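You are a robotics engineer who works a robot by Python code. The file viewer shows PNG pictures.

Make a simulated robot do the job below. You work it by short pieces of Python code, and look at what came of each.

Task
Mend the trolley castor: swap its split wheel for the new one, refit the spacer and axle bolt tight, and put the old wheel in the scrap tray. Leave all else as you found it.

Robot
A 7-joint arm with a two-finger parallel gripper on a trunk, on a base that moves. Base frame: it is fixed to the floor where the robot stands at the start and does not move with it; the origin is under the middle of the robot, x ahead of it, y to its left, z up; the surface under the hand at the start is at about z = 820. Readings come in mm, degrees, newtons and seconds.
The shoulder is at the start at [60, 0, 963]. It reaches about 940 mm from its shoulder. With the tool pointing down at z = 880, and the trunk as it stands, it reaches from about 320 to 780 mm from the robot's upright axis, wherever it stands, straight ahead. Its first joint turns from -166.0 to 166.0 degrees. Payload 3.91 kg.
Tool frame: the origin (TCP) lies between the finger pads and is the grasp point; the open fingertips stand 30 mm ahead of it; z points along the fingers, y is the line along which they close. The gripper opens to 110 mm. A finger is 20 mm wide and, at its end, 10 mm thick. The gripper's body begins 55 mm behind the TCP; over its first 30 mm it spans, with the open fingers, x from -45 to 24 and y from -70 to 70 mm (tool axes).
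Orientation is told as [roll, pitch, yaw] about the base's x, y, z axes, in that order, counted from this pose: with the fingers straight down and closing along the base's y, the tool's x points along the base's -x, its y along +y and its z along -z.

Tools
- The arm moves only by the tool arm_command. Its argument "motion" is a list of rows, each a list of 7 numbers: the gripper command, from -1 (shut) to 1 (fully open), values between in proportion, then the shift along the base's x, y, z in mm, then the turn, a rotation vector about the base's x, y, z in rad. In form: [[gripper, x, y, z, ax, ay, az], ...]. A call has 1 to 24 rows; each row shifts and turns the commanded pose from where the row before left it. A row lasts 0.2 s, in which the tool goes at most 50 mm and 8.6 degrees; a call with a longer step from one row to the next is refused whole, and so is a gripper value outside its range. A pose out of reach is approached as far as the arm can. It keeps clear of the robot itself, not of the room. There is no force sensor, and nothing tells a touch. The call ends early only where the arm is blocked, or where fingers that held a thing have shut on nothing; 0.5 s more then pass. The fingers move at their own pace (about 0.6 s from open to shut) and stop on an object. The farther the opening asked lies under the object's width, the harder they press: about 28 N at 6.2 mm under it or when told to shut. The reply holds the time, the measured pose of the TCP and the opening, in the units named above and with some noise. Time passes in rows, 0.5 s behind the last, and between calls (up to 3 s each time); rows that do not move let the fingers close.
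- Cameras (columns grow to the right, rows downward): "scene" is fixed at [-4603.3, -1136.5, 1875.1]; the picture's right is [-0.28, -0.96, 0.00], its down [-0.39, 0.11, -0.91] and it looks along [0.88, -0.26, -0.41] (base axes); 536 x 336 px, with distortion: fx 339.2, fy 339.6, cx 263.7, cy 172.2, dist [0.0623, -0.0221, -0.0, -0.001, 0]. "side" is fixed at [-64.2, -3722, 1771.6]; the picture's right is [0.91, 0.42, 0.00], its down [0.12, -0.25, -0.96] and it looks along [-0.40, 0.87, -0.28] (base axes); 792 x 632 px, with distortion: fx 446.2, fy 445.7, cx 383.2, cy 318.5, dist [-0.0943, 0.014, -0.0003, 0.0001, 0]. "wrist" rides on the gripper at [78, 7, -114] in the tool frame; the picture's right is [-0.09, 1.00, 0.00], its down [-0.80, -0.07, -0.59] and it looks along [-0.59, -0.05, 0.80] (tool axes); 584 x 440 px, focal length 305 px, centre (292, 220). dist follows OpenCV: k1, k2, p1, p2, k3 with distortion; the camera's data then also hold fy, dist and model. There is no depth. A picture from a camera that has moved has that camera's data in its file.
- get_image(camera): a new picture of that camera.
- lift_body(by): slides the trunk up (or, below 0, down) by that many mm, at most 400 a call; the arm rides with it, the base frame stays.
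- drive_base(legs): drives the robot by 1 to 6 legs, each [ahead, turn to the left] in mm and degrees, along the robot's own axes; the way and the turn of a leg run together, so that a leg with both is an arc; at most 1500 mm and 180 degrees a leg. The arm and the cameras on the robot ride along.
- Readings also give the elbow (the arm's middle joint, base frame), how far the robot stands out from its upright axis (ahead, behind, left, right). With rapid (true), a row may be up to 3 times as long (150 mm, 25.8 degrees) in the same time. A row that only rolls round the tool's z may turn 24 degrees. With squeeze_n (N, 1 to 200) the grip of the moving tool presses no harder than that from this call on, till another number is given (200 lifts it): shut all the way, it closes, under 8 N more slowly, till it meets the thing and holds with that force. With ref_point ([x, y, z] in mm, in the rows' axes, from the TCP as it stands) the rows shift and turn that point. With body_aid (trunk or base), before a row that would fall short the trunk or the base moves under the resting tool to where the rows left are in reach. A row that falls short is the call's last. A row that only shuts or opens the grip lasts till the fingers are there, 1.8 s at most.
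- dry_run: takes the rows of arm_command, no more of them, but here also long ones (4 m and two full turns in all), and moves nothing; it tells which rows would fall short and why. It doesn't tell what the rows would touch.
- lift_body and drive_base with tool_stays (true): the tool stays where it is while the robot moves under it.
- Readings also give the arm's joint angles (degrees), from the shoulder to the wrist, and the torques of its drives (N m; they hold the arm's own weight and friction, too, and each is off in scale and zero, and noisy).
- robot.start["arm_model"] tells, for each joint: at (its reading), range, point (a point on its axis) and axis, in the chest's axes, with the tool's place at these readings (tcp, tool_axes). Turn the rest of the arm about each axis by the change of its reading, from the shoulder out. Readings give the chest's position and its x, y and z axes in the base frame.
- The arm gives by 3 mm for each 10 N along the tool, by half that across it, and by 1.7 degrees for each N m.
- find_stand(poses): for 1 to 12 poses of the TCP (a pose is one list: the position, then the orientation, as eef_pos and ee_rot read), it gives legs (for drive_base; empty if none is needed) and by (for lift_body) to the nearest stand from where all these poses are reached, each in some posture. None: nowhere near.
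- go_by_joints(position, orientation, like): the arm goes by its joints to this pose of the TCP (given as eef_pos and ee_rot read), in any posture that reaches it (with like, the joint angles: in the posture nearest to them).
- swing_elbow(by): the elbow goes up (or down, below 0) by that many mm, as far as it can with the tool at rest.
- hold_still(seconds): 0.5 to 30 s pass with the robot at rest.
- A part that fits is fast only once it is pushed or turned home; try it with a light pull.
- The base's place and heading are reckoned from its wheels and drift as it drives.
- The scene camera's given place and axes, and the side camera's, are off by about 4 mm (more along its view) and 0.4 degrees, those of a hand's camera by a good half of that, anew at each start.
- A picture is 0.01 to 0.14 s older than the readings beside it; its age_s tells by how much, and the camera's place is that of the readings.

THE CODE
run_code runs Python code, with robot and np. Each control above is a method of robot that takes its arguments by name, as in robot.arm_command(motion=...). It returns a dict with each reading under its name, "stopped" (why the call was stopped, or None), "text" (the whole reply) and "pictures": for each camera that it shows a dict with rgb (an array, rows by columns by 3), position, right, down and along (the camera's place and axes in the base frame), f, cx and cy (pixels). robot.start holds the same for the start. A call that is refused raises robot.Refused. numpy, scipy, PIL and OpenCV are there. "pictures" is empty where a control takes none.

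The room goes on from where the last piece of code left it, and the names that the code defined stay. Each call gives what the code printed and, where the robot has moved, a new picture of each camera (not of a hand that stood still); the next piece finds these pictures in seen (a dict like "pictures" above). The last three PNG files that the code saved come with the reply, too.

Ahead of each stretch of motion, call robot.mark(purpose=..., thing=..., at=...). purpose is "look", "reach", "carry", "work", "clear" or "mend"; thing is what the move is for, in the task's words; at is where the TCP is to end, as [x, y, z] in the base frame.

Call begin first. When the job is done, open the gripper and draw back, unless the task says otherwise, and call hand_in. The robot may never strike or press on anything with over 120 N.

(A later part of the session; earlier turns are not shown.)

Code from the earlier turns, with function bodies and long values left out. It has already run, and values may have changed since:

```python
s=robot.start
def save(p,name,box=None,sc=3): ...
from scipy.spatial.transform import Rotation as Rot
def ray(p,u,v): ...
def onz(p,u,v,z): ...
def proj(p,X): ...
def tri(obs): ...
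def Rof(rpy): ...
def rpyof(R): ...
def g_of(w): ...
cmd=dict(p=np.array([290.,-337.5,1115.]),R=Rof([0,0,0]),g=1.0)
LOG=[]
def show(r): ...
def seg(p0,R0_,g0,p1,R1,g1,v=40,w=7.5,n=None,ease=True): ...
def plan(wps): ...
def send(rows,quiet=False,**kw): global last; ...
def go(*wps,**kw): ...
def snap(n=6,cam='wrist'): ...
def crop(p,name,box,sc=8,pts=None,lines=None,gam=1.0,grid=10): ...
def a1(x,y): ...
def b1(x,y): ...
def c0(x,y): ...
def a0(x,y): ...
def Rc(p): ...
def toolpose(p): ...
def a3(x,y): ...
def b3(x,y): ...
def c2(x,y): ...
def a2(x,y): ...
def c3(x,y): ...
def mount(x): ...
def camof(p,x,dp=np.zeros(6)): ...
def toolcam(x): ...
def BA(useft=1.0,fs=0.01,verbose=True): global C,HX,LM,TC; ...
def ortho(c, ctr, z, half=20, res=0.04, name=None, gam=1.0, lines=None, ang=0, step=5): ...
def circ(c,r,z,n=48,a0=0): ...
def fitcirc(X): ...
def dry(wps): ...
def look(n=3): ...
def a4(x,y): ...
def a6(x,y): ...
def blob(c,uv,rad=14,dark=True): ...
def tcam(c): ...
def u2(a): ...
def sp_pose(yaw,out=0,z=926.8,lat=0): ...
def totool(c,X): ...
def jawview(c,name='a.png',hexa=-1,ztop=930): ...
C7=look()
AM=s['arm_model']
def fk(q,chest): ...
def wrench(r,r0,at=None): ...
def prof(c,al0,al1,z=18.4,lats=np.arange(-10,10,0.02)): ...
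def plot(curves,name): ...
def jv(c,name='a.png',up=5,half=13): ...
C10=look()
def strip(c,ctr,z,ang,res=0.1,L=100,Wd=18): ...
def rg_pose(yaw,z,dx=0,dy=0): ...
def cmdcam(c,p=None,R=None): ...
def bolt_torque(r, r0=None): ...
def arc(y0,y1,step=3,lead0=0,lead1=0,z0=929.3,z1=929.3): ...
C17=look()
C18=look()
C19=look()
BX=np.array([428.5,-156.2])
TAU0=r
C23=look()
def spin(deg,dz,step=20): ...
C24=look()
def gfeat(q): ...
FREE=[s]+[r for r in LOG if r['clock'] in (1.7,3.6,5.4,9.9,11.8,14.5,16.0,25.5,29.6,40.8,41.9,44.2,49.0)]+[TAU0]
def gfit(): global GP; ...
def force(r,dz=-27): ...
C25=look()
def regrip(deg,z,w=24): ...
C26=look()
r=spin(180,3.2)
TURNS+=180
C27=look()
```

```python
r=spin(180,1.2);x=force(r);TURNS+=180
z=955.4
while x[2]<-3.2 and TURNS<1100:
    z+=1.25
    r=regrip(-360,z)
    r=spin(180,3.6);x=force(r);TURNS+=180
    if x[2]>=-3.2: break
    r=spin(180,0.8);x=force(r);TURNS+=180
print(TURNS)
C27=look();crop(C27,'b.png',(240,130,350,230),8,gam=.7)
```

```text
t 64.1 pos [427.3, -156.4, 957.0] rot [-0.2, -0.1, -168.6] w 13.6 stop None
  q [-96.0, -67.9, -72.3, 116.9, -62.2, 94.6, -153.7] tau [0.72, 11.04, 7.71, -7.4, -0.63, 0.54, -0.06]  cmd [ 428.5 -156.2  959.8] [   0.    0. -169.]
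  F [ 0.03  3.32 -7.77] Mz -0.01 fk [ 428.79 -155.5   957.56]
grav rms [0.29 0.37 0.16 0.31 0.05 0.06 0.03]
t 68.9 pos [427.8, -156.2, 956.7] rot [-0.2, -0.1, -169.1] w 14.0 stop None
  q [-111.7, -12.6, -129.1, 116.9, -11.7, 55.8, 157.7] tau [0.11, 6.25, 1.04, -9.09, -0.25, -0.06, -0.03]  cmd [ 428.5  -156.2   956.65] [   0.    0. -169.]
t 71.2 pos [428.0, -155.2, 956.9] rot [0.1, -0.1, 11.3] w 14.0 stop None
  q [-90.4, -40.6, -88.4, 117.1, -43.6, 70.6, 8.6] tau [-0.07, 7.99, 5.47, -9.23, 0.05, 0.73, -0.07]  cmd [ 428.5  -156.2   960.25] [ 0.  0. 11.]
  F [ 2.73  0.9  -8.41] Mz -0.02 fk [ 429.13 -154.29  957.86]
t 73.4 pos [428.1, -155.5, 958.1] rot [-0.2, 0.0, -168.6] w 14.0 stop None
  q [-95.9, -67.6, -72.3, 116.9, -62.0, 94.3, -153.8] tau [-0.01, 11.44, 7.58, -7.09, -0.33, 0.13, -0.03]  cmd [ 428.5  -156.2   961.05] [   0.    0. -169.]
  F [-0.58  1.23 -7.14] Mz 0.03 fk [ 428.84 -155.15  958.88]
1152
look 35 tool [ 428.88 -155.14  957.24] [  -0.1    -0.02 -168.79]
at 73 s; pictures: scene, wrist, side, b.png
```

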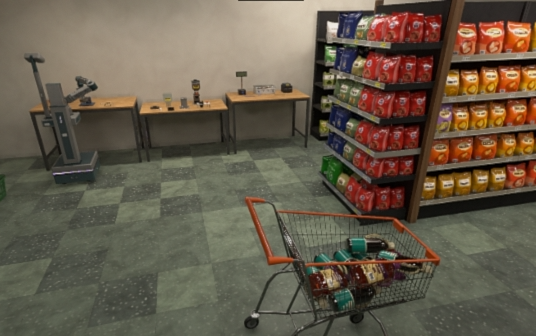

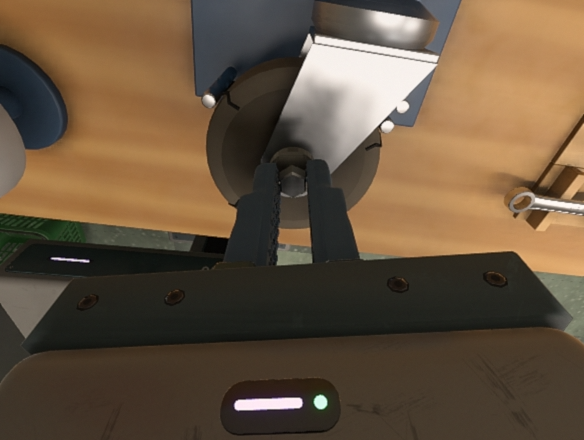

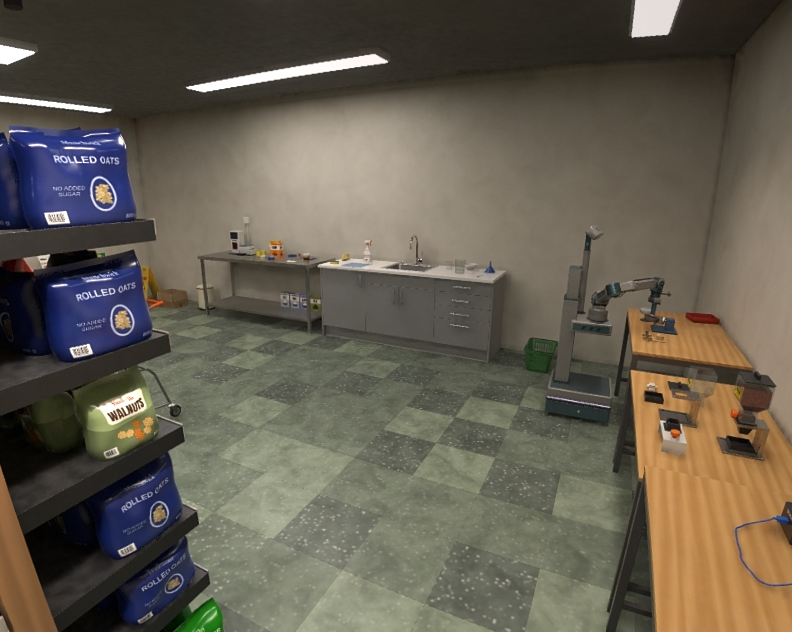

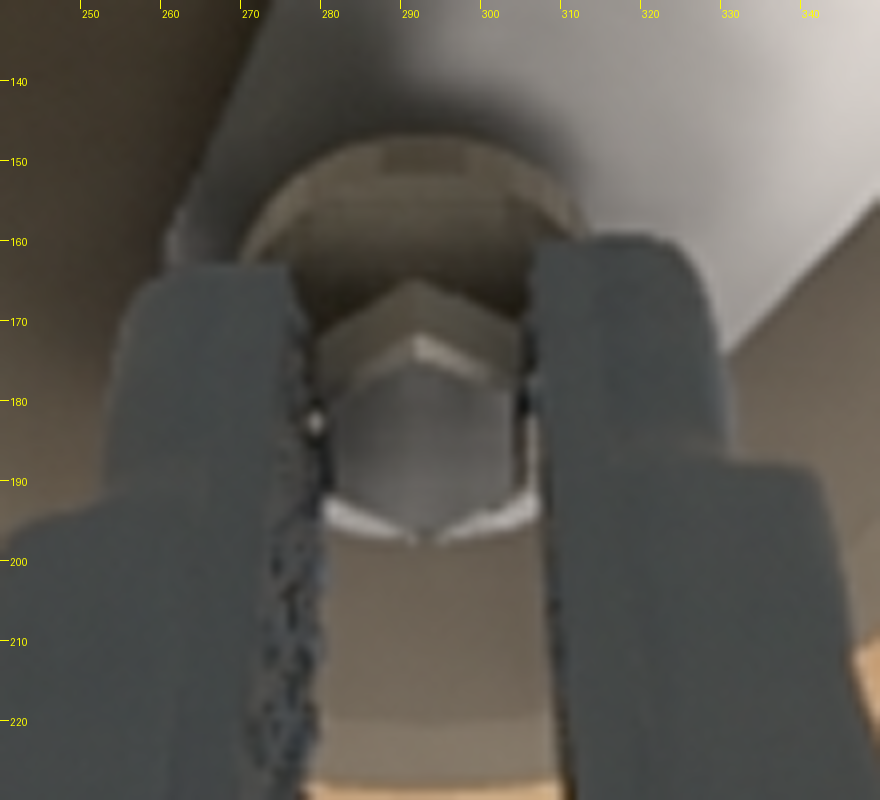

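```python
while x[2]<-3.2 and TURNS<1800:
    z+=1.25
    r=regrip(-360,z)
    r=spin(180,3.6);x=force(r);TURNS+=180
    if x[2]>=-3.2: break
    r=spin(180,0.8);x=force(r);TURNS+=180
    C27=look();crop(C27,'a.png',(240,130,350,230),8,gam=.7)
    if TURNS>1500: break
print(TURNS)
C27=look();crop(C27,'b.png',(240,130,350,230),8,gam=.7)
```

```text
grav rms [0.28 0.36 0.16 0.3  0.05 0.06 0.03]
t 78.0 pos [427.8, -155.5, 957.8] rot [-0.1, -0.1, -169.0] w 13.7 stop None
  q [-111.8, -12.5, -129.2, 116.9, -11.6, 55.9, 157.5] tau [-0.33, 6.04, 1.33, -8.9, -0.13, -0.04, -0.07]  cmd [ 428.5 -156.2  957.9] [   0.    0. -169.]
t 80.2 pos [428.7, -155.9, 959.3] rot [-0.1, -0.2, 11.2] w 13.7 stop None
  q [-90.2, -40.7, -88.2, 116.9, -43.6, 70.8, 8.7] tau [1.82, 8.07, 5.22, -9.37, -0.42, 0.83, -0.09]  cmd [ 428.5 -156.2  961.5] [ 0.  0. 11.]
  F [ 2.47  3.13 -8.23] Mz -0.03 fk [ 429.32 -156.35  959.6 ]
t 82.5 pos [428.2, -155.8, 960.1] rot [-0.2, -0.1, -169.1] w 13.7 stop None
  q [-96.0, -67.4, -72.4, 116.7, -61.7, 94.4, -153.4] tau [0.95, 11.23, 7.82, -6.64, -0.57, 0.1, -0.08]  cmd [ 428.5 -156.2  962.3] [   0.    0. -169.]
  F [-1.18  2.03 -6.76] Mz -0.02 fk [ 428.72 -155.75  959.95]
look 36 tool [ 428.55 -156.21  959.97] [  -0.24   -0.18 -169.31]
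1512
look 37 tool [ 428.55 -156.21  959.97] [  -0.24   -0.18 -169.31]
at 82 s; pictures: scene, wrist, side, a.png, b.png
```

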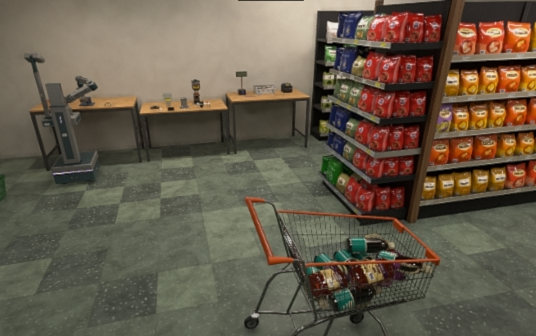

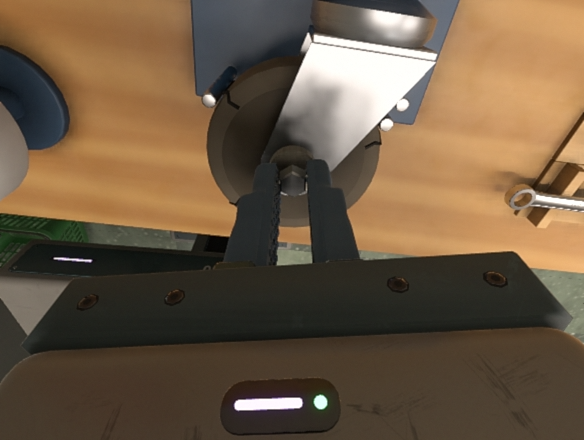

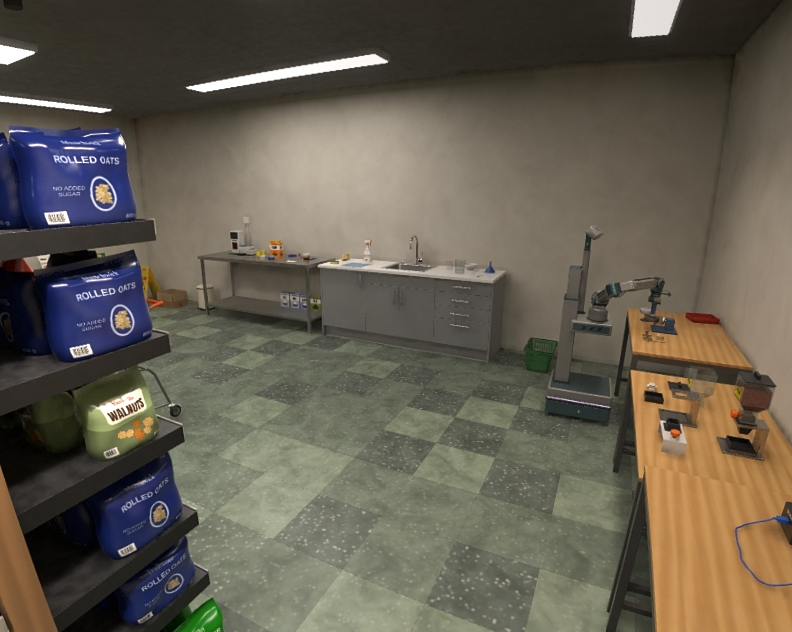

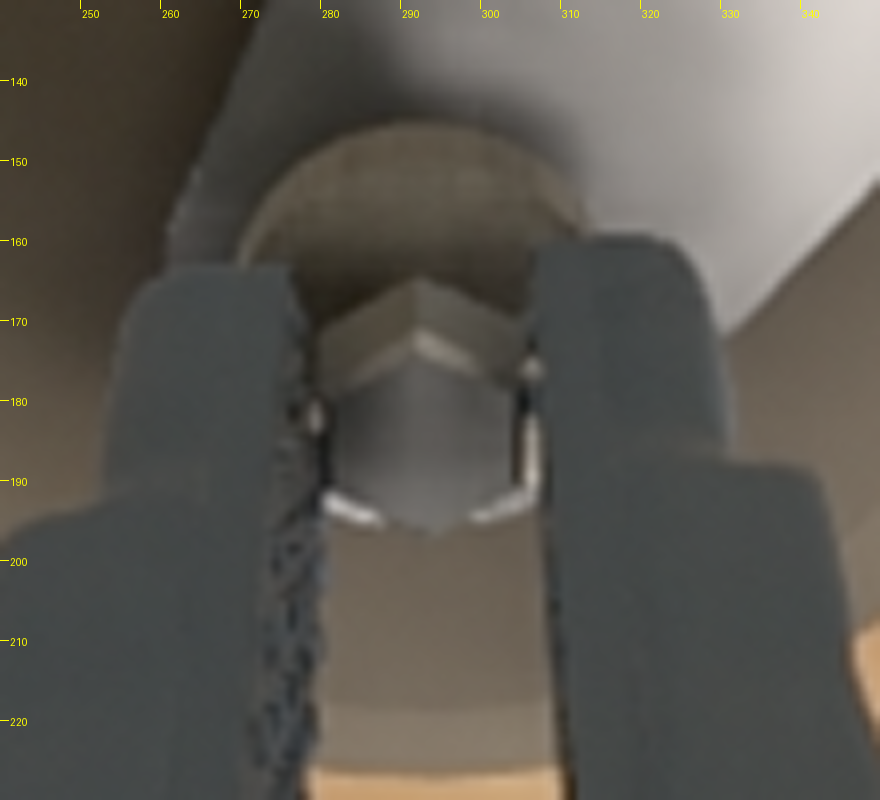

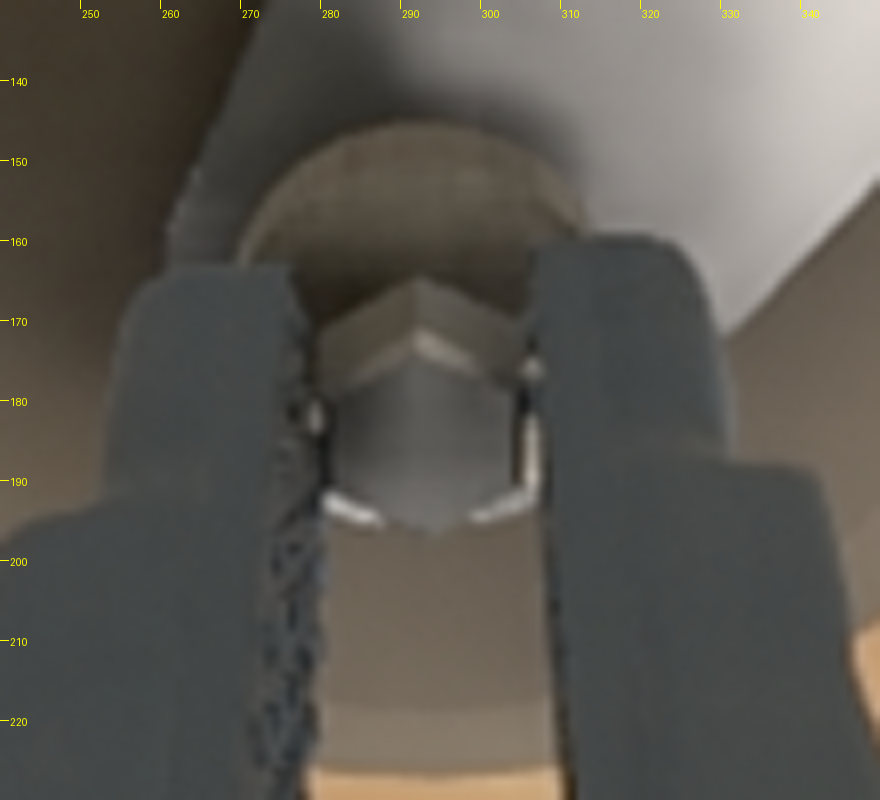

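```python
while x[2]<-3.2 and TURNS<1800:
    z+=1.25
    r=regrip(-360,z)
    r=spin(180,3.6);x=force(r);TURNS+=180
    if x[2]>=-3.2: break
    r=spin(180,0.8);x=force(r);TURNS+=180
print(TURNS)
C27=look();crop(C27,'b.png',(240,130,350,230),8,gam=.7)
```

```text
grav rms [0.28 0.36 0.15 0.29 0.05 0.06 0.03]
t 87.2 pos [427.5, -155.6, 959.0] rot [-0.1, -0.3, -169.2] w 13.5 stop None
  q [-111.3, -12.4, -128.8, 116.8, -11.5, 56.2, 157.6] tau [-0.1, 6.1, 1.15, -8.92, -0.21, -0.06, -0.05]  cmd [ 428.5  -156.2   959.15] [   0.    0. -169.]
t 89.5 pos [429.4, -155.1, 961.1] rot [0.0, -0.3, 11.2] w 13.5 stop None
  q [-90.1, -40.6, -88.1, 116.9, -43.6, 70.7, 8.5] tau [1.3, 8.09, 5.22, -9.96, -0.38, 0.89, -0.07]  cmd [ 428.5  -156.2   962.75] [ 0.  0. 11.]
  F [ 2.82  3.05 -9.5 ] Mz -0.01 fk [ 427.89 -156.29  960.59]
t 91.7 pos [429.2, -155.8, 963.1] rot [-0.1, 0.2, -168.9] w 11.8 stop None
  q [-96.0, -67.4, -71.8, 116.5, -61.7, 94.7, -153.8] tau [0.34, 9.81, 5.98, -4.41, -0.04, 0.28, -0.02]  cmd [ 428.5  -156.2   963.55] [   0.    0. -169.]
  F [ 0.82  0.6  -0.22] Mz 0.03 fk [ 428.56 -155.14  964.3 ]
1872
look 38 tool [ 429.11 -156.22  964.71] [  -0.09    0.15 -168.85]
at 92 s; pictures: scene, wrist, side, b.png
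```

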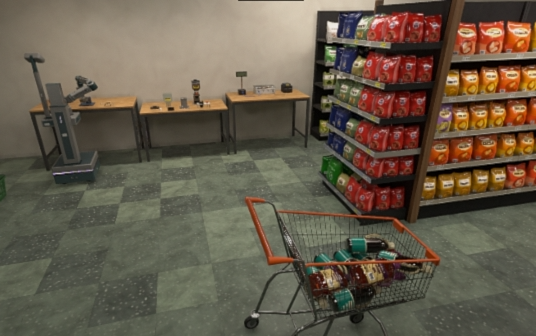

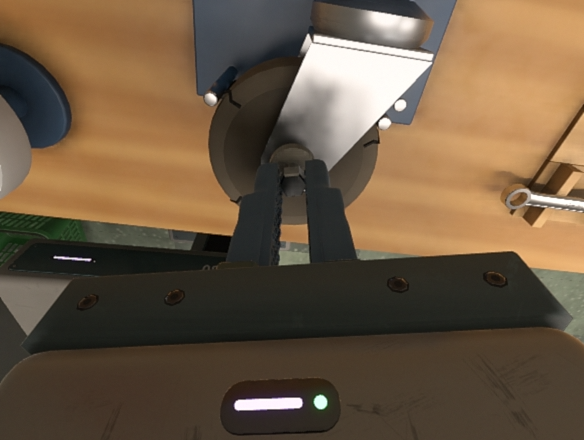

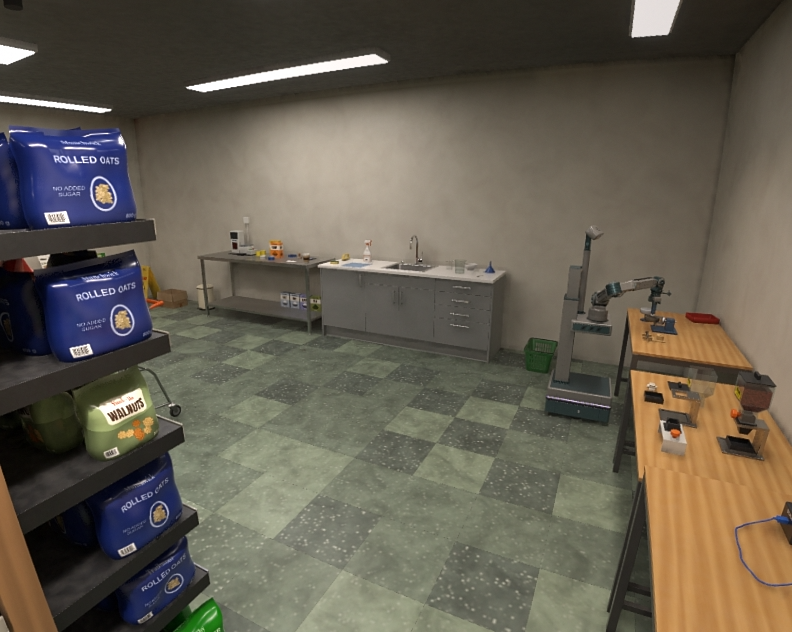

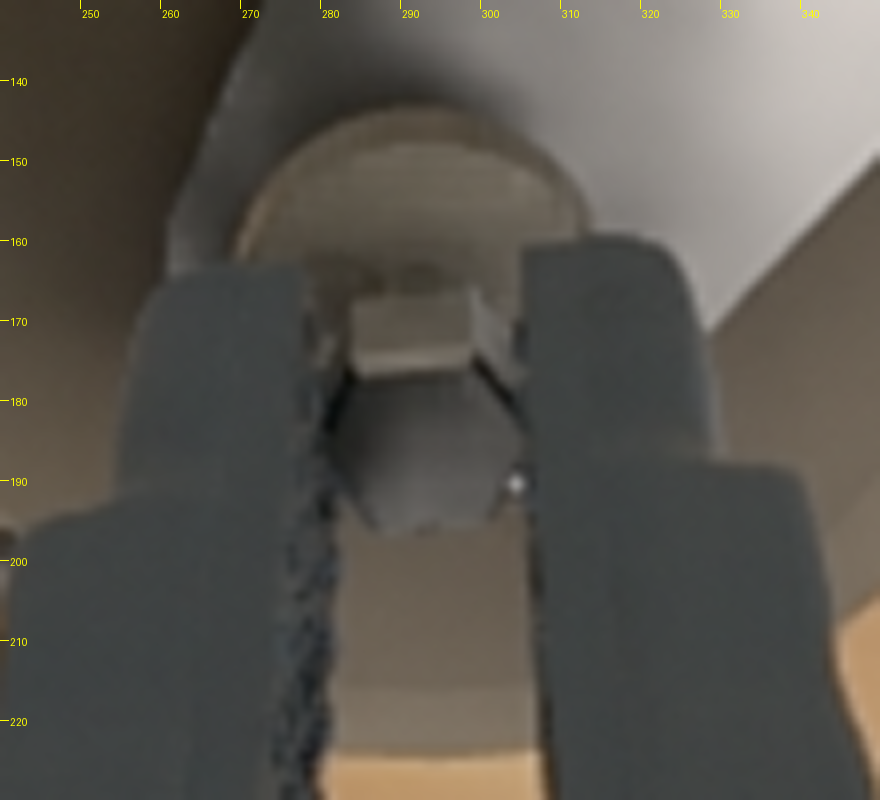

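```python
robot.mark(purpose='carry',thing='axle bolt',at=[459.5,-436.5,920])
r=go(dict(d=[0,0,10],n=2),dict(d=[0,0,72],n=5));force(r)
C28=look();crop(C28,'b.png',(220,40,370,220),6,gam=.7)
Sd=snap(6,'side');crop(Sd,'a.png',(630,280,700,345),14)
```

```text
t 93.4 pos [426.5, -156.2, 1045.3] rot [-0.2, 0.2, -169.0] w 11.8 stop None
  q [-96.4, -61.8, -65.1, 107.8, -54.9, 101.9, -156.7] tau [-0.43, 9.97, 5.57, -5.56, 0.05, 0.11, 0.01]  cmd [ 428.5  -156.2  1045.55] [   0.    0. -169.]
  F [ 0.44 -0.22  0.01] Mz 0.06 fk [ 427.38 -155.83 1046.88]
look 39 tool [ 426.57 -155.41 1046.42] [  -0.07    0.14 -169.03]
at 93 s; pictures: scene, wrist, side, b.png, a.png
```

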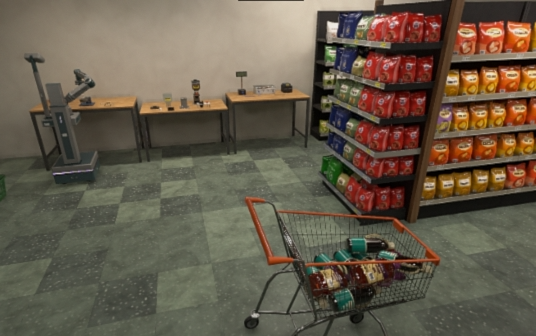

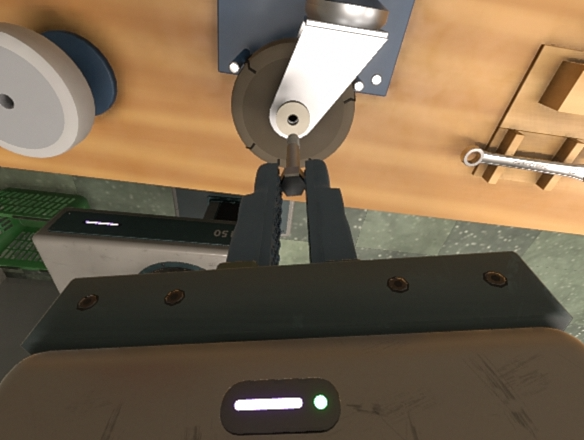

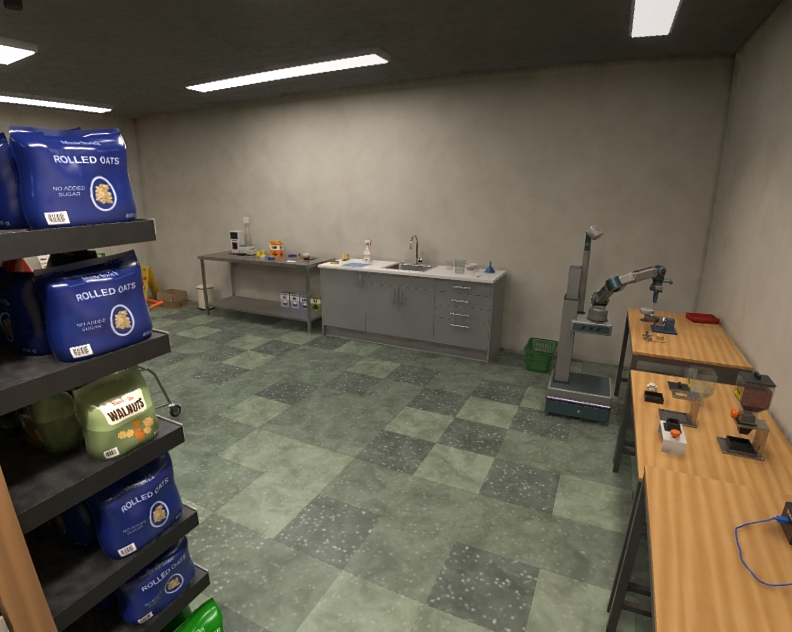

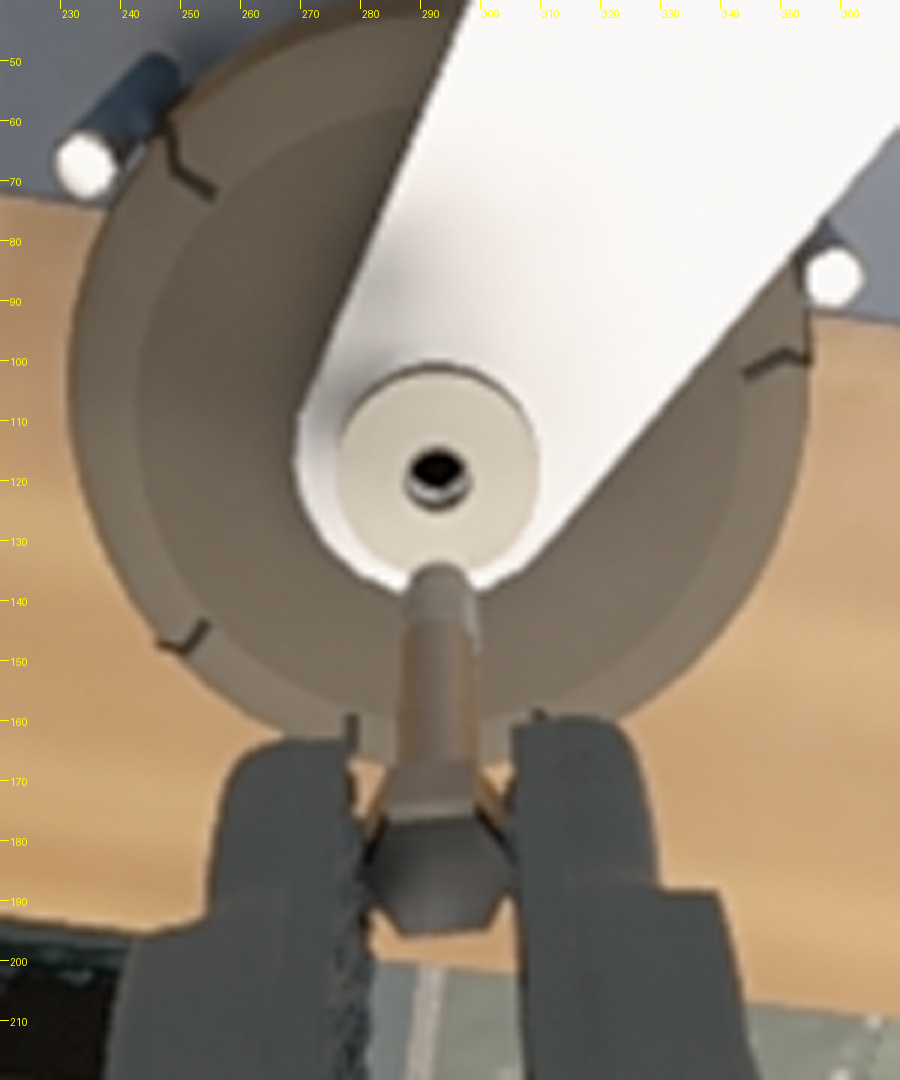

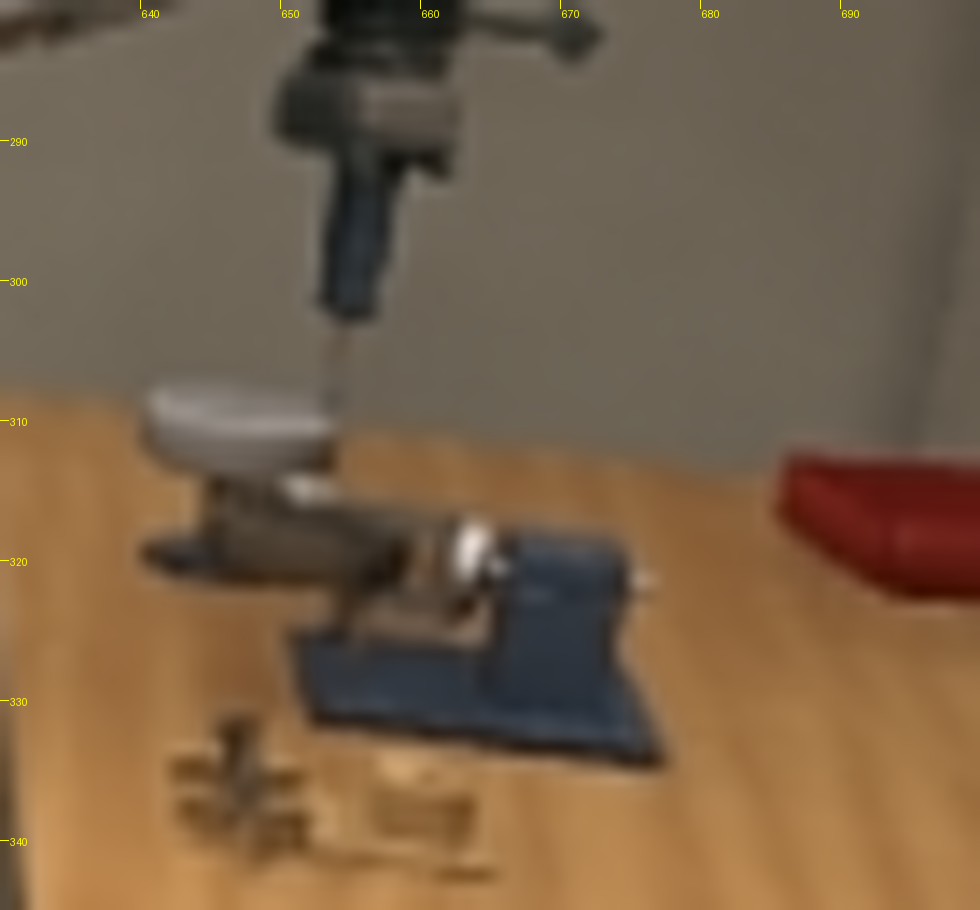

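```python
C28=look(10)
def tcirc(x,y,z,r): return proj(TC,circ([x,y],r,z))
crop(C28,'a.png',(268,95,318,150),20,lines=[tcirc(0,0,91.5,4)])
crop(C28,'b.png',(268,125,318,200),14,lines=[tcirc(0,0,91.5,4),proj(TC,circ([0,0],7.5,23.5,6,30))],gam=.7)
crop(C28,'c.png',(0,15,130,170),7)
for zz in [80,85,90,95]: print(zz,proj(TC,[4,0,zz]),proj(TC,[0,0,zz]))
```

```text
look 41 tool [ 426.57 -155.41 1046.42] [  -0.07    0.14 -169.03]
80 [292.83 135.85] [293.36 141.86]
85 [292.84 133.  ] [293.35 138.92]
90 [292.85 130.27] [293.35 136.09]
95 [292.86 127.63] [293.35 133.38]
at 93 s; pictures: a.png, b.png, c.png
```

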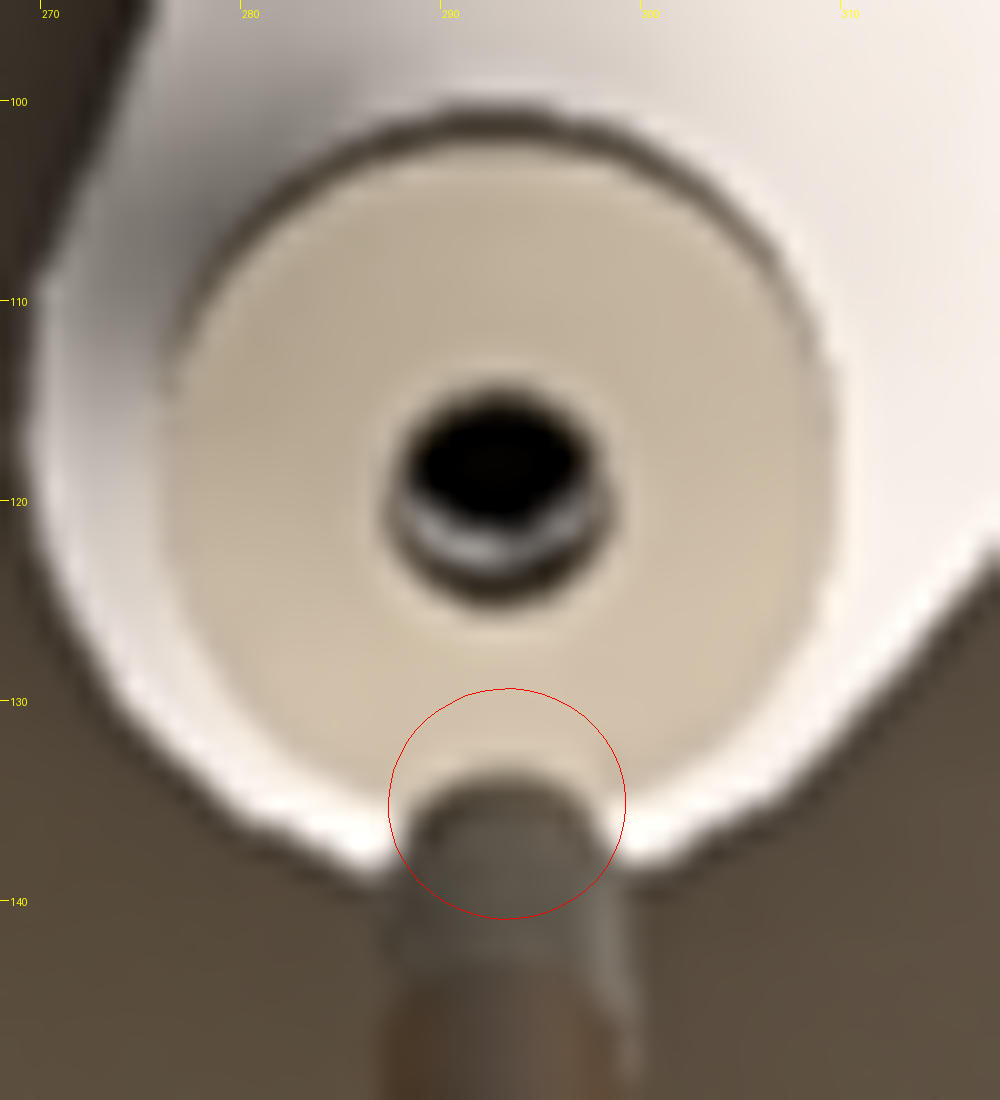

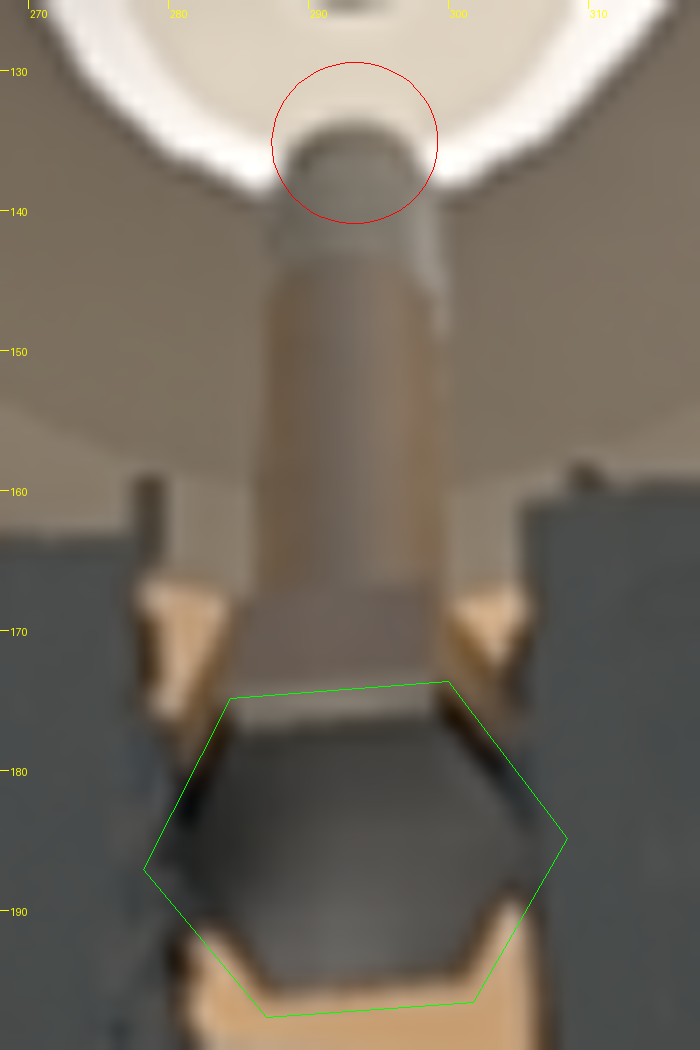

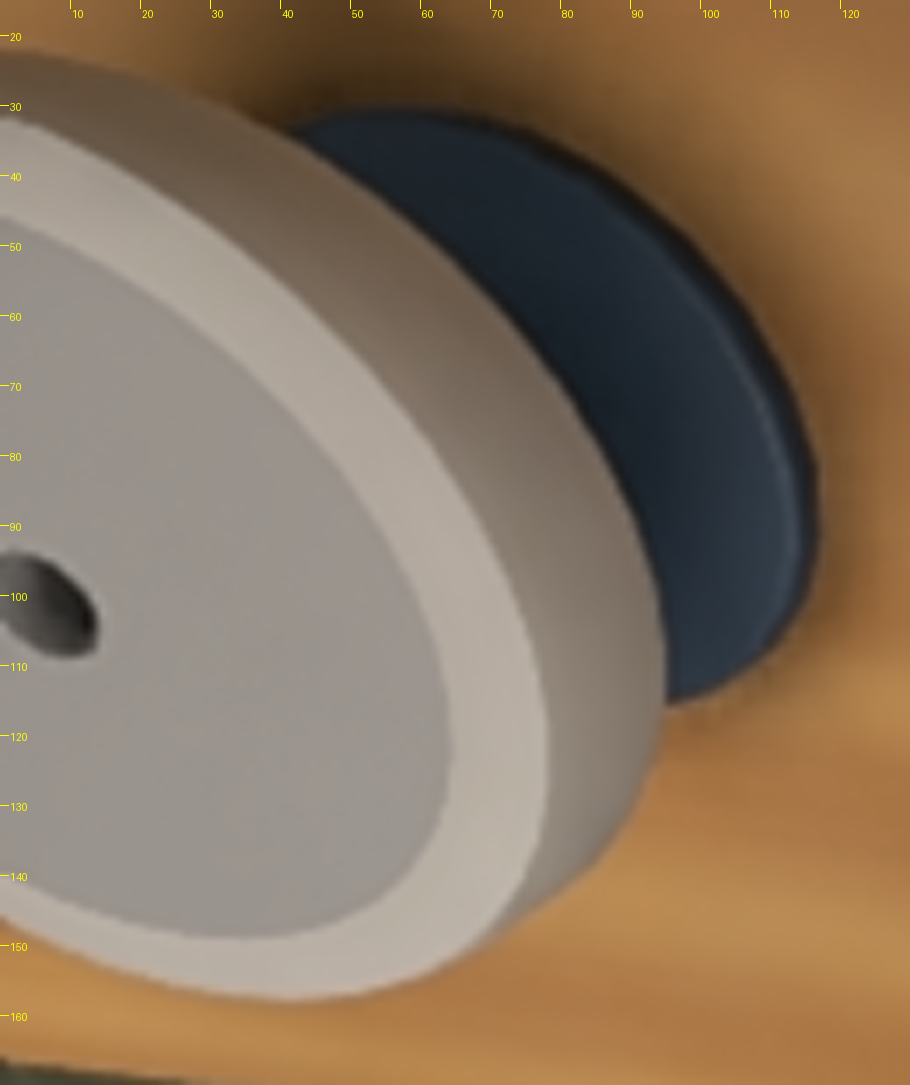

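```python
HOLE=LM['hole'].copy()
r=go(dict(p=[445,-290,1035],R=[0,0,101],n=6),dict(p=[HOLE[0],HOLE[1]+8,972],R=[0,0,20],n=6),dict(p=[HOLE[0],HOLE[1],947],R=[0,0,11],n=2),rapid=True);FREE.append(r);gfit()
C29=look(6);c=cmdcam(C29)
crop(C29,'a.png',(263,105,323,200),11,lines=[tcirc(0,0,86,3.7),proj(c,circ(HOLE,5.1,HOLE[2]))])
```

```text
t 96.6 pos [458.8, -437.2, 946.3] rot [0.2, 0.0, 10.6] w 11.8 stop None
  q [-97.5, -52.7, -113.1, 76.3, -47.6, 80.9, -28.4] tau [-0.35, 13.99, 5.08, -7.3, -0.04, 0.18, -0.08]  cmd [ 459.52 -436.49  947.  ] [ 0.  0. 11.]
grav rms [0.28 0.37 0.15 0.31 0.05 0.06 0.03]
look 42 tool [ 460.16 -436.95  947.02] [ 0.23 -0.11 10.57]
at 97 s; pictures: scene, wrist, side, a.png
```

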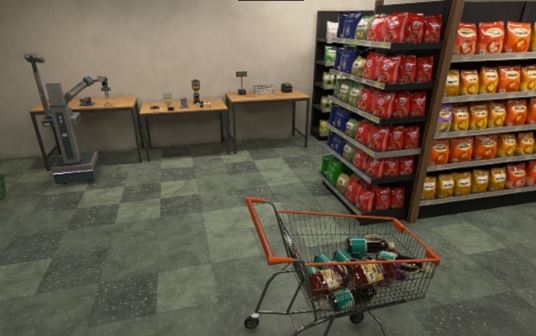

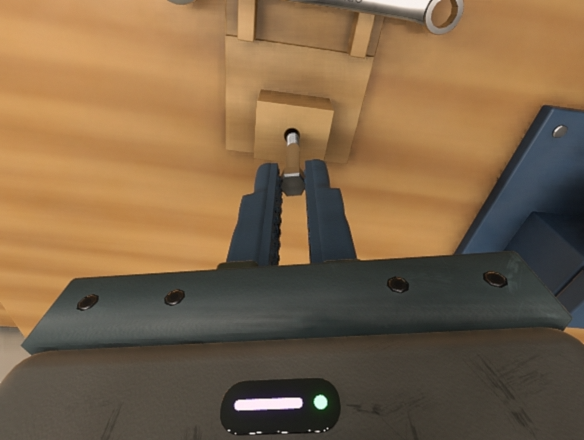

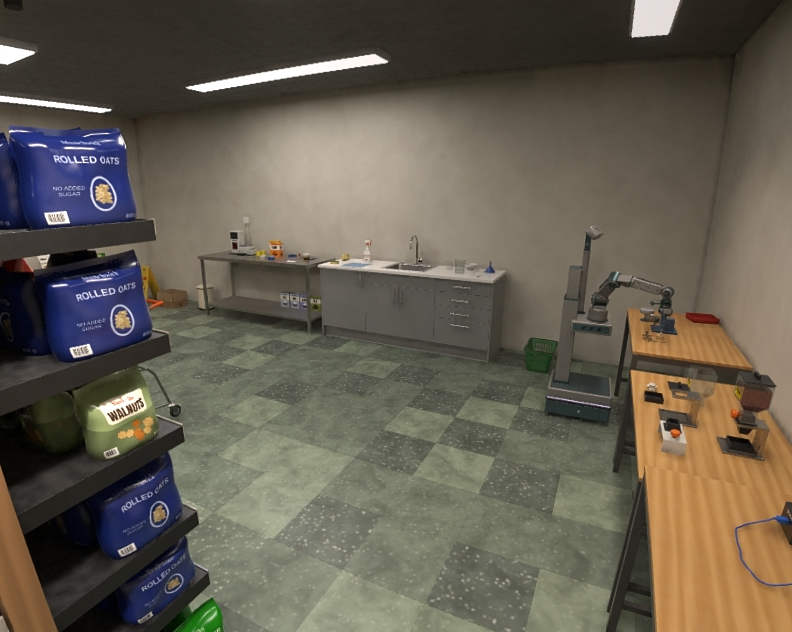

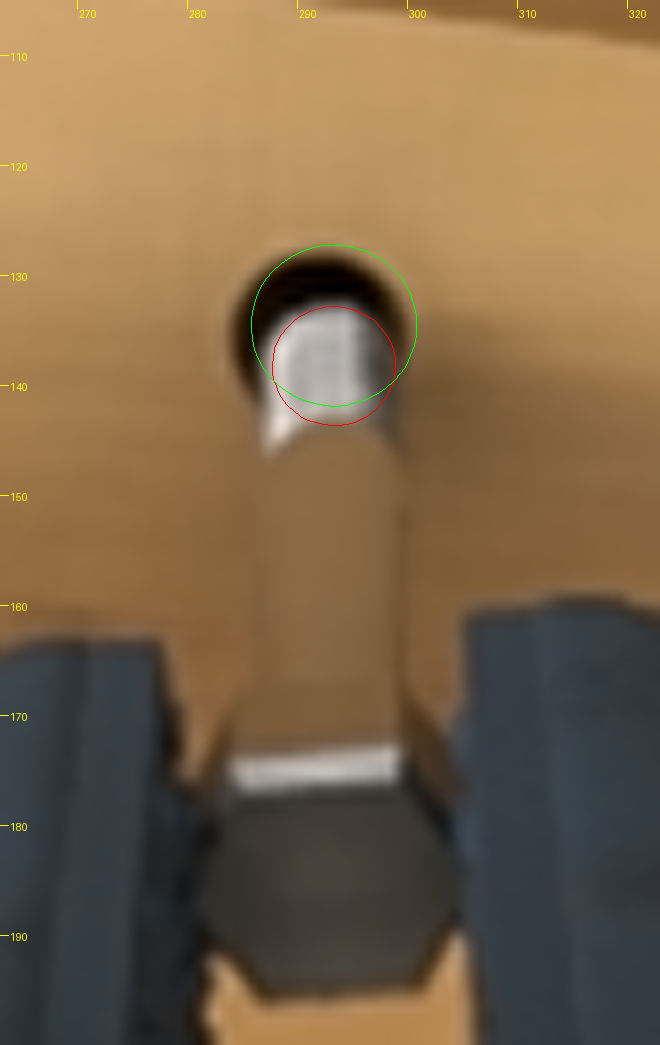

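```python
d=cmd['R']@np.array([-0.4,-0.7,0])
r=go(dict(d=d+[0,0,-4],n=1),dict(d=[0,0,-8],n=2));x=force(r,-86)
if x[2]<3:
    r=go(dict(d=[0,0,-16],n=3));x=force(r,-86)
if x[2]<3:
    r=go(dict(d=[0,0,-6.5],n=2));x=force(r,-86)
C30=look(3);crop(C30,'a.png',(243,105,343,210),9)
```

```text
t 97.5 pos [458.9, -437.2, 934.4] rot [0.2, -0.1, 10.8] w 11.8 stop None
  q [-97.4, -53.4, -113.5, 77.1, -48.3, 79.8, -28.1] tau [-0.08, 13.96, 5.0, -6.61, -0.01, 0.04, -0.02]  cmd [ 460.05 -437.11  935.  ] [ 0.  0. 11.]
  F [-0.08  0.11  0.91] Mz 0.03 fk [ 459.26 -436.77  935.85]
t 98.4 pos [460.7, -437.2, 919.0] rot [0.2, -0.1, 10.8] w 11.8 stop None
  q [-97.4, -54.4, -114.1, 78.3, -49.1, 78.1, -27.4] tau [-0.51, 14.2, 5.05, -6.55, -0.06, 0.04, -0.01]  cmd [ 460.05 -437.11  919.  ] [ 0.  0. 11.]
  F [-0.08  0.23  0.69] Mz 0.04 fk [ 460.11 -436.36  919.62]
t 99.1 pos [459.2, -437.9, 912.5] rot [0.2, -0.1, 10.8] w 11.8 stop None
  q [-97.4, -54.8, -114.4, 78.6, -49.5, 77.6, -27.3] tau [-0.09, 14.15, 5.0, -6.3, -0.07, 0.02, 0.01]  cmd [ 460.05 -437.11  912.5 ] [ 0.  0. 11.]
  F [-0.09  0.33  1.03] Mz 0.06 fk [ 459.57 -437.31  913.57]
look 43 tool [ 460.07 -437.74  912.26] [ 0.18 -0.06 10.66]
at 99 s; pictures: scene, wrist, side, a.png
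```

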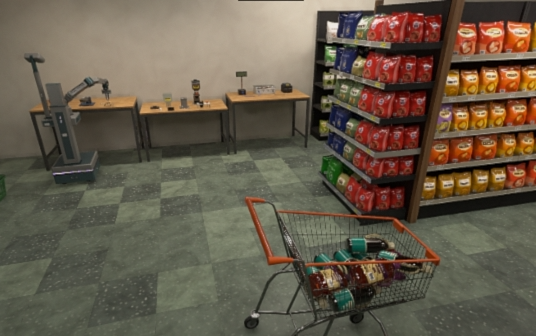

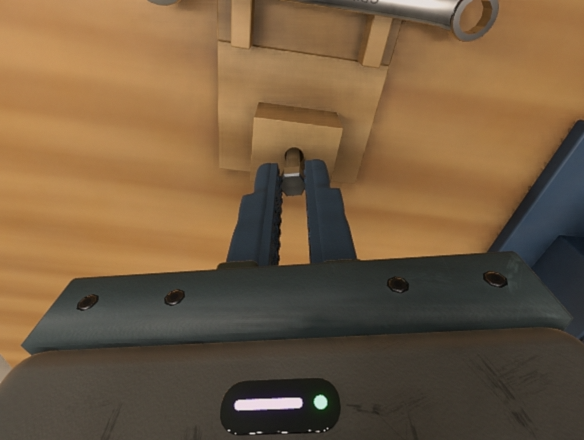

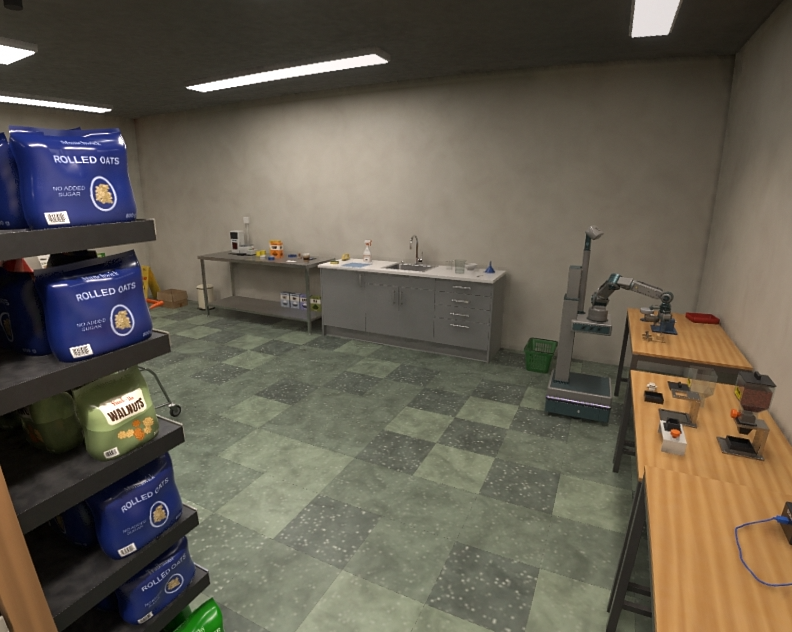

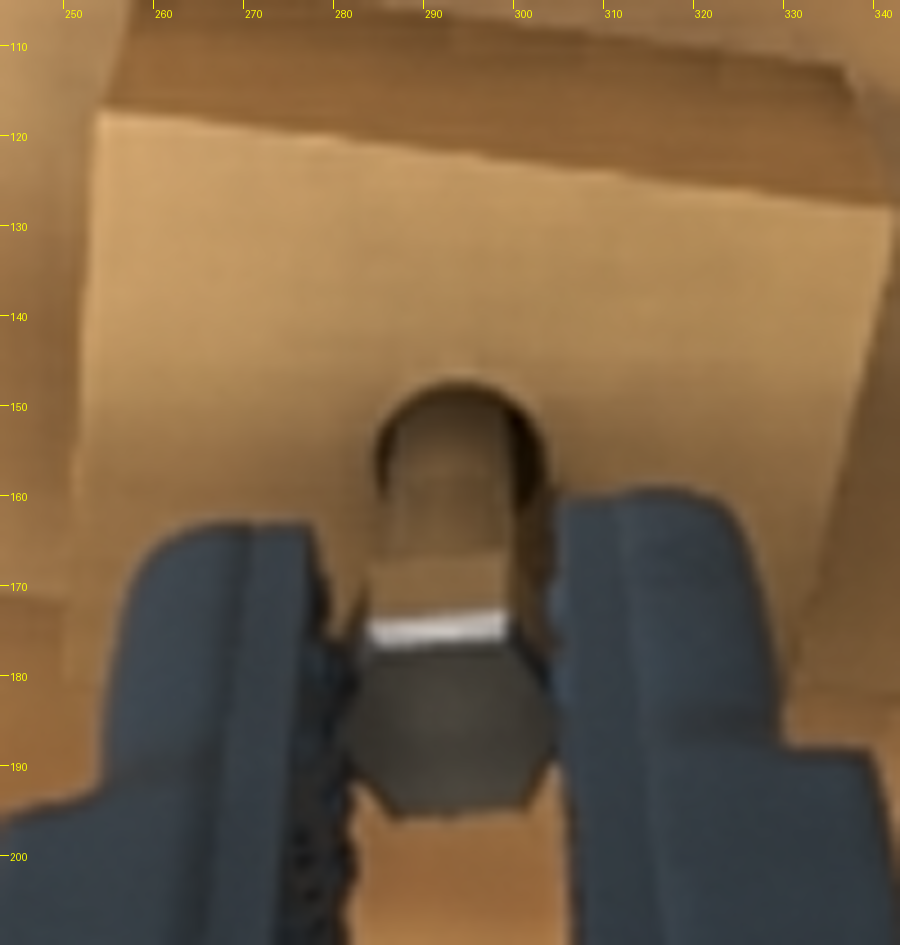

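```python
def redmask(c):
    a=np.asarray(c['rgb'],float);return (a[...,0]>2.4*a[...,1])&(a[...,0]>50)
for n,c in dict(W0=C[0],W1=C[1],C17=C17,C18=C18,C19=C19,C24=C24,C29=C29).items():
    m=redmask(c);us=np.where(m.sum(0)>2)[0]
    if len(us):
        print(n,[(u,int(np.where(m[:,u])[0].min()),onz(c,u+.5,np.where(m[:,u])[0].min(),821).round()) for u in (us[0],us[len(us)//2],us[-1])])
def sd(x,y): return (625+x/12,295+y/12)
Sd=snap(10,'side')
for n in ['plateF','post','hole']: print(n,proj(Sd,LM[n]))
crop(Sd,'a.png',(660,300,730,340),18,pts=[proj(Sd,LM[n]) for n in ['plateF','post']])
print('newwheel',tri([(cmdcam(C7,np.array([479.3,-96.6,948.3]),Rof([0,0,44])),*blob(C7,(556,246),14)),(cmdcam(C10,np.array([474.3,-110,957]),Rof([0,0,43])),*blob(C10,(550,249),14)),(C28,6.0,101.4)]))
```

```text
W0 [(np.int64(570), 300, array([756., 184., 821.])), (np.int64(577), 299, array([754., 196., 821.])), (np.int64(583), 299, array([754., 208., 821.]))]
W1 [(np.int64(569), 300, array([746., 250., 821.])), (np.int64(576), 299, array([745., 260., 821.])), (np.int64(583), 298, array([743., 271., 821.]))]
C17 [(np.int64(0), 355, array([814., 165., 821.])), (np.int64(11), 356, array([799., 166., 821.])), (np.int64(22), 356, array([783., 163., 821.]))]
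C18 [(np.int64(0), 345, array([820., 167., 821.])), (np.int64(14), 346, array([800., 167., 821.])), (np.int64(27), 353, array([788., 184., 821.]))]
C19 [(np.int64(0), 354, array([847., 172., 821.])), (np.int64(14), 352, array([821., 166., 821.])), (np.int64(27), 354, array([802., 172., 821.]))]
plateF [674.79 335.24]
post [664.32 321.38]
hole [657.9  336.56]
newwheel (array([415.02,  65.36, 910.65]), [array([1.03, 0.83]), array([ 2.87, -0.08]), array([ 1.65, -2.06])])
at 99 s; pictures: a.png
```

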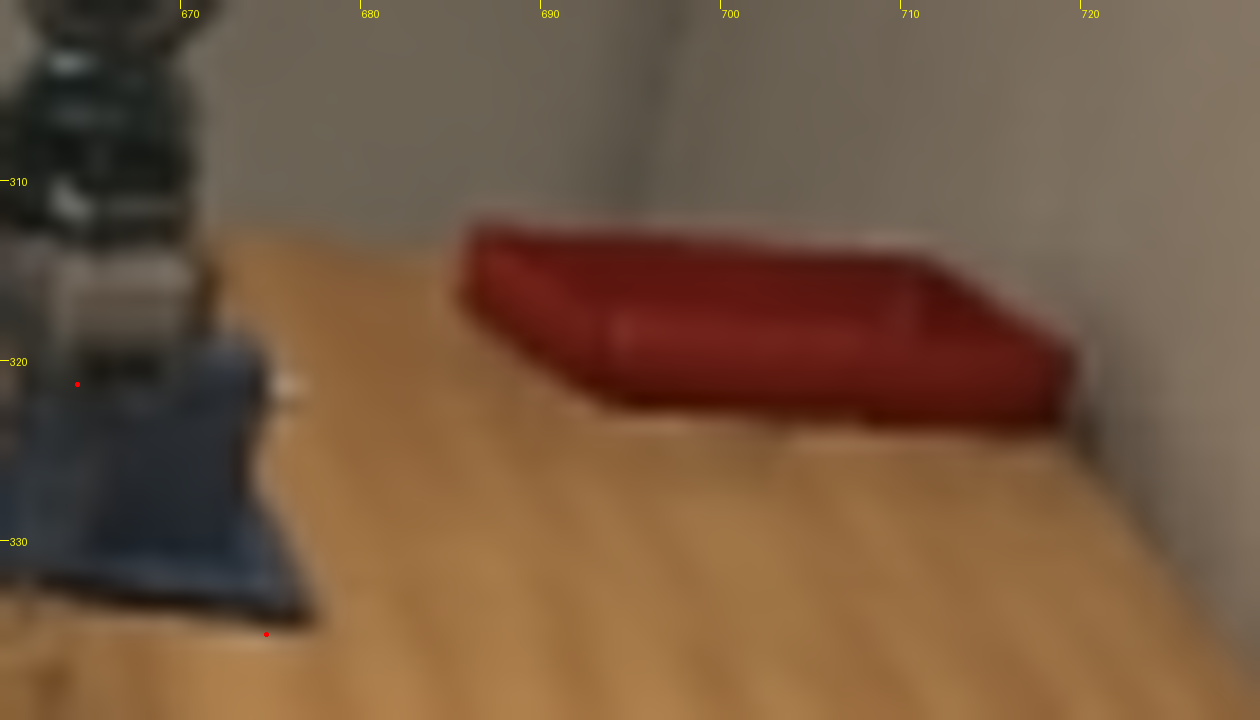

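```python
for uv in [(685.3,316.8),(693.7,323),(719,324.2)]: print(onz(Sd,uv[0]-2.8,uv[1]+1.2,820))
for uv in [(686,312.4),(694.3,317.6),(720,319.3),(711.3,314.3)]: print(onz(Sd,uv[0]-2.8,uv[1]+1.2,860))
for tilt in [0,25,35,45]:
    print('TILT',tilt)
    dry([dict(d=[0,0,60],n=1),dict(p=[420,-156,970],R=[0,-tilt,-1.6],n=1),dict(p=[422,-156,903],n=1),dict(p=[340,-154,903],n=1),dict(p=[345,-154,990],n=1),dict(p=[600,100,990],R=[0,-tilt,10],n=1),dict(p=[835,265,930],R=[0,-tilt,18],n=1),dict(p=[835,265,850],n=1)])
```

```text
[739.5  331.12 820.  ]
[770.5 151.8 820. ]
[958.67 201.62 820.  ]
[736.12 318.02 860.  ]
[770.5  165.68 860.  ]
[958.1  199.64 860.  ]
[926.48 343.44 860.  ]
TILT 0
would fall short: row 7, 8 (row 7: the arm is stretched; short by 120.0 mm and 4.0 degrees; no clear posture reaches the last pose from here; it does with the base 200.0 mm ahead and 0.0 to the left; with body_aid the robot looks for a place from which the rows are in reach)
TILT 25
would fall short: row 4, 7, 8 (row 4: joint 4 at its end (1 is at the shoulder); short by 9.0 mm and 0.0 degrees; another posture of the arm reaches the last pose; with body_aid the robot looks for a place from which the rows are in reach)
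TILT 35
would fall short: row 4, 5 (row 4: joint 4 at its end (1 is at the shoulder); short by 50.0 mm and 0.0 degrees; another posture of the arm reaches the last pose; with body_aid the robot looks for a place from which the rows are in reach)
TILT 45
would fall short: row 3, 4, 5, 6 (row 3: joint 4 at its end (1 is at the shoulder); short by 12.0 mm and 0.0 degrees; another posture of the arm reaches the last pose; with body_aid the robot looks for a place from which the rows are in reach)
at 99 s; pictures: scene, wrist, side
```

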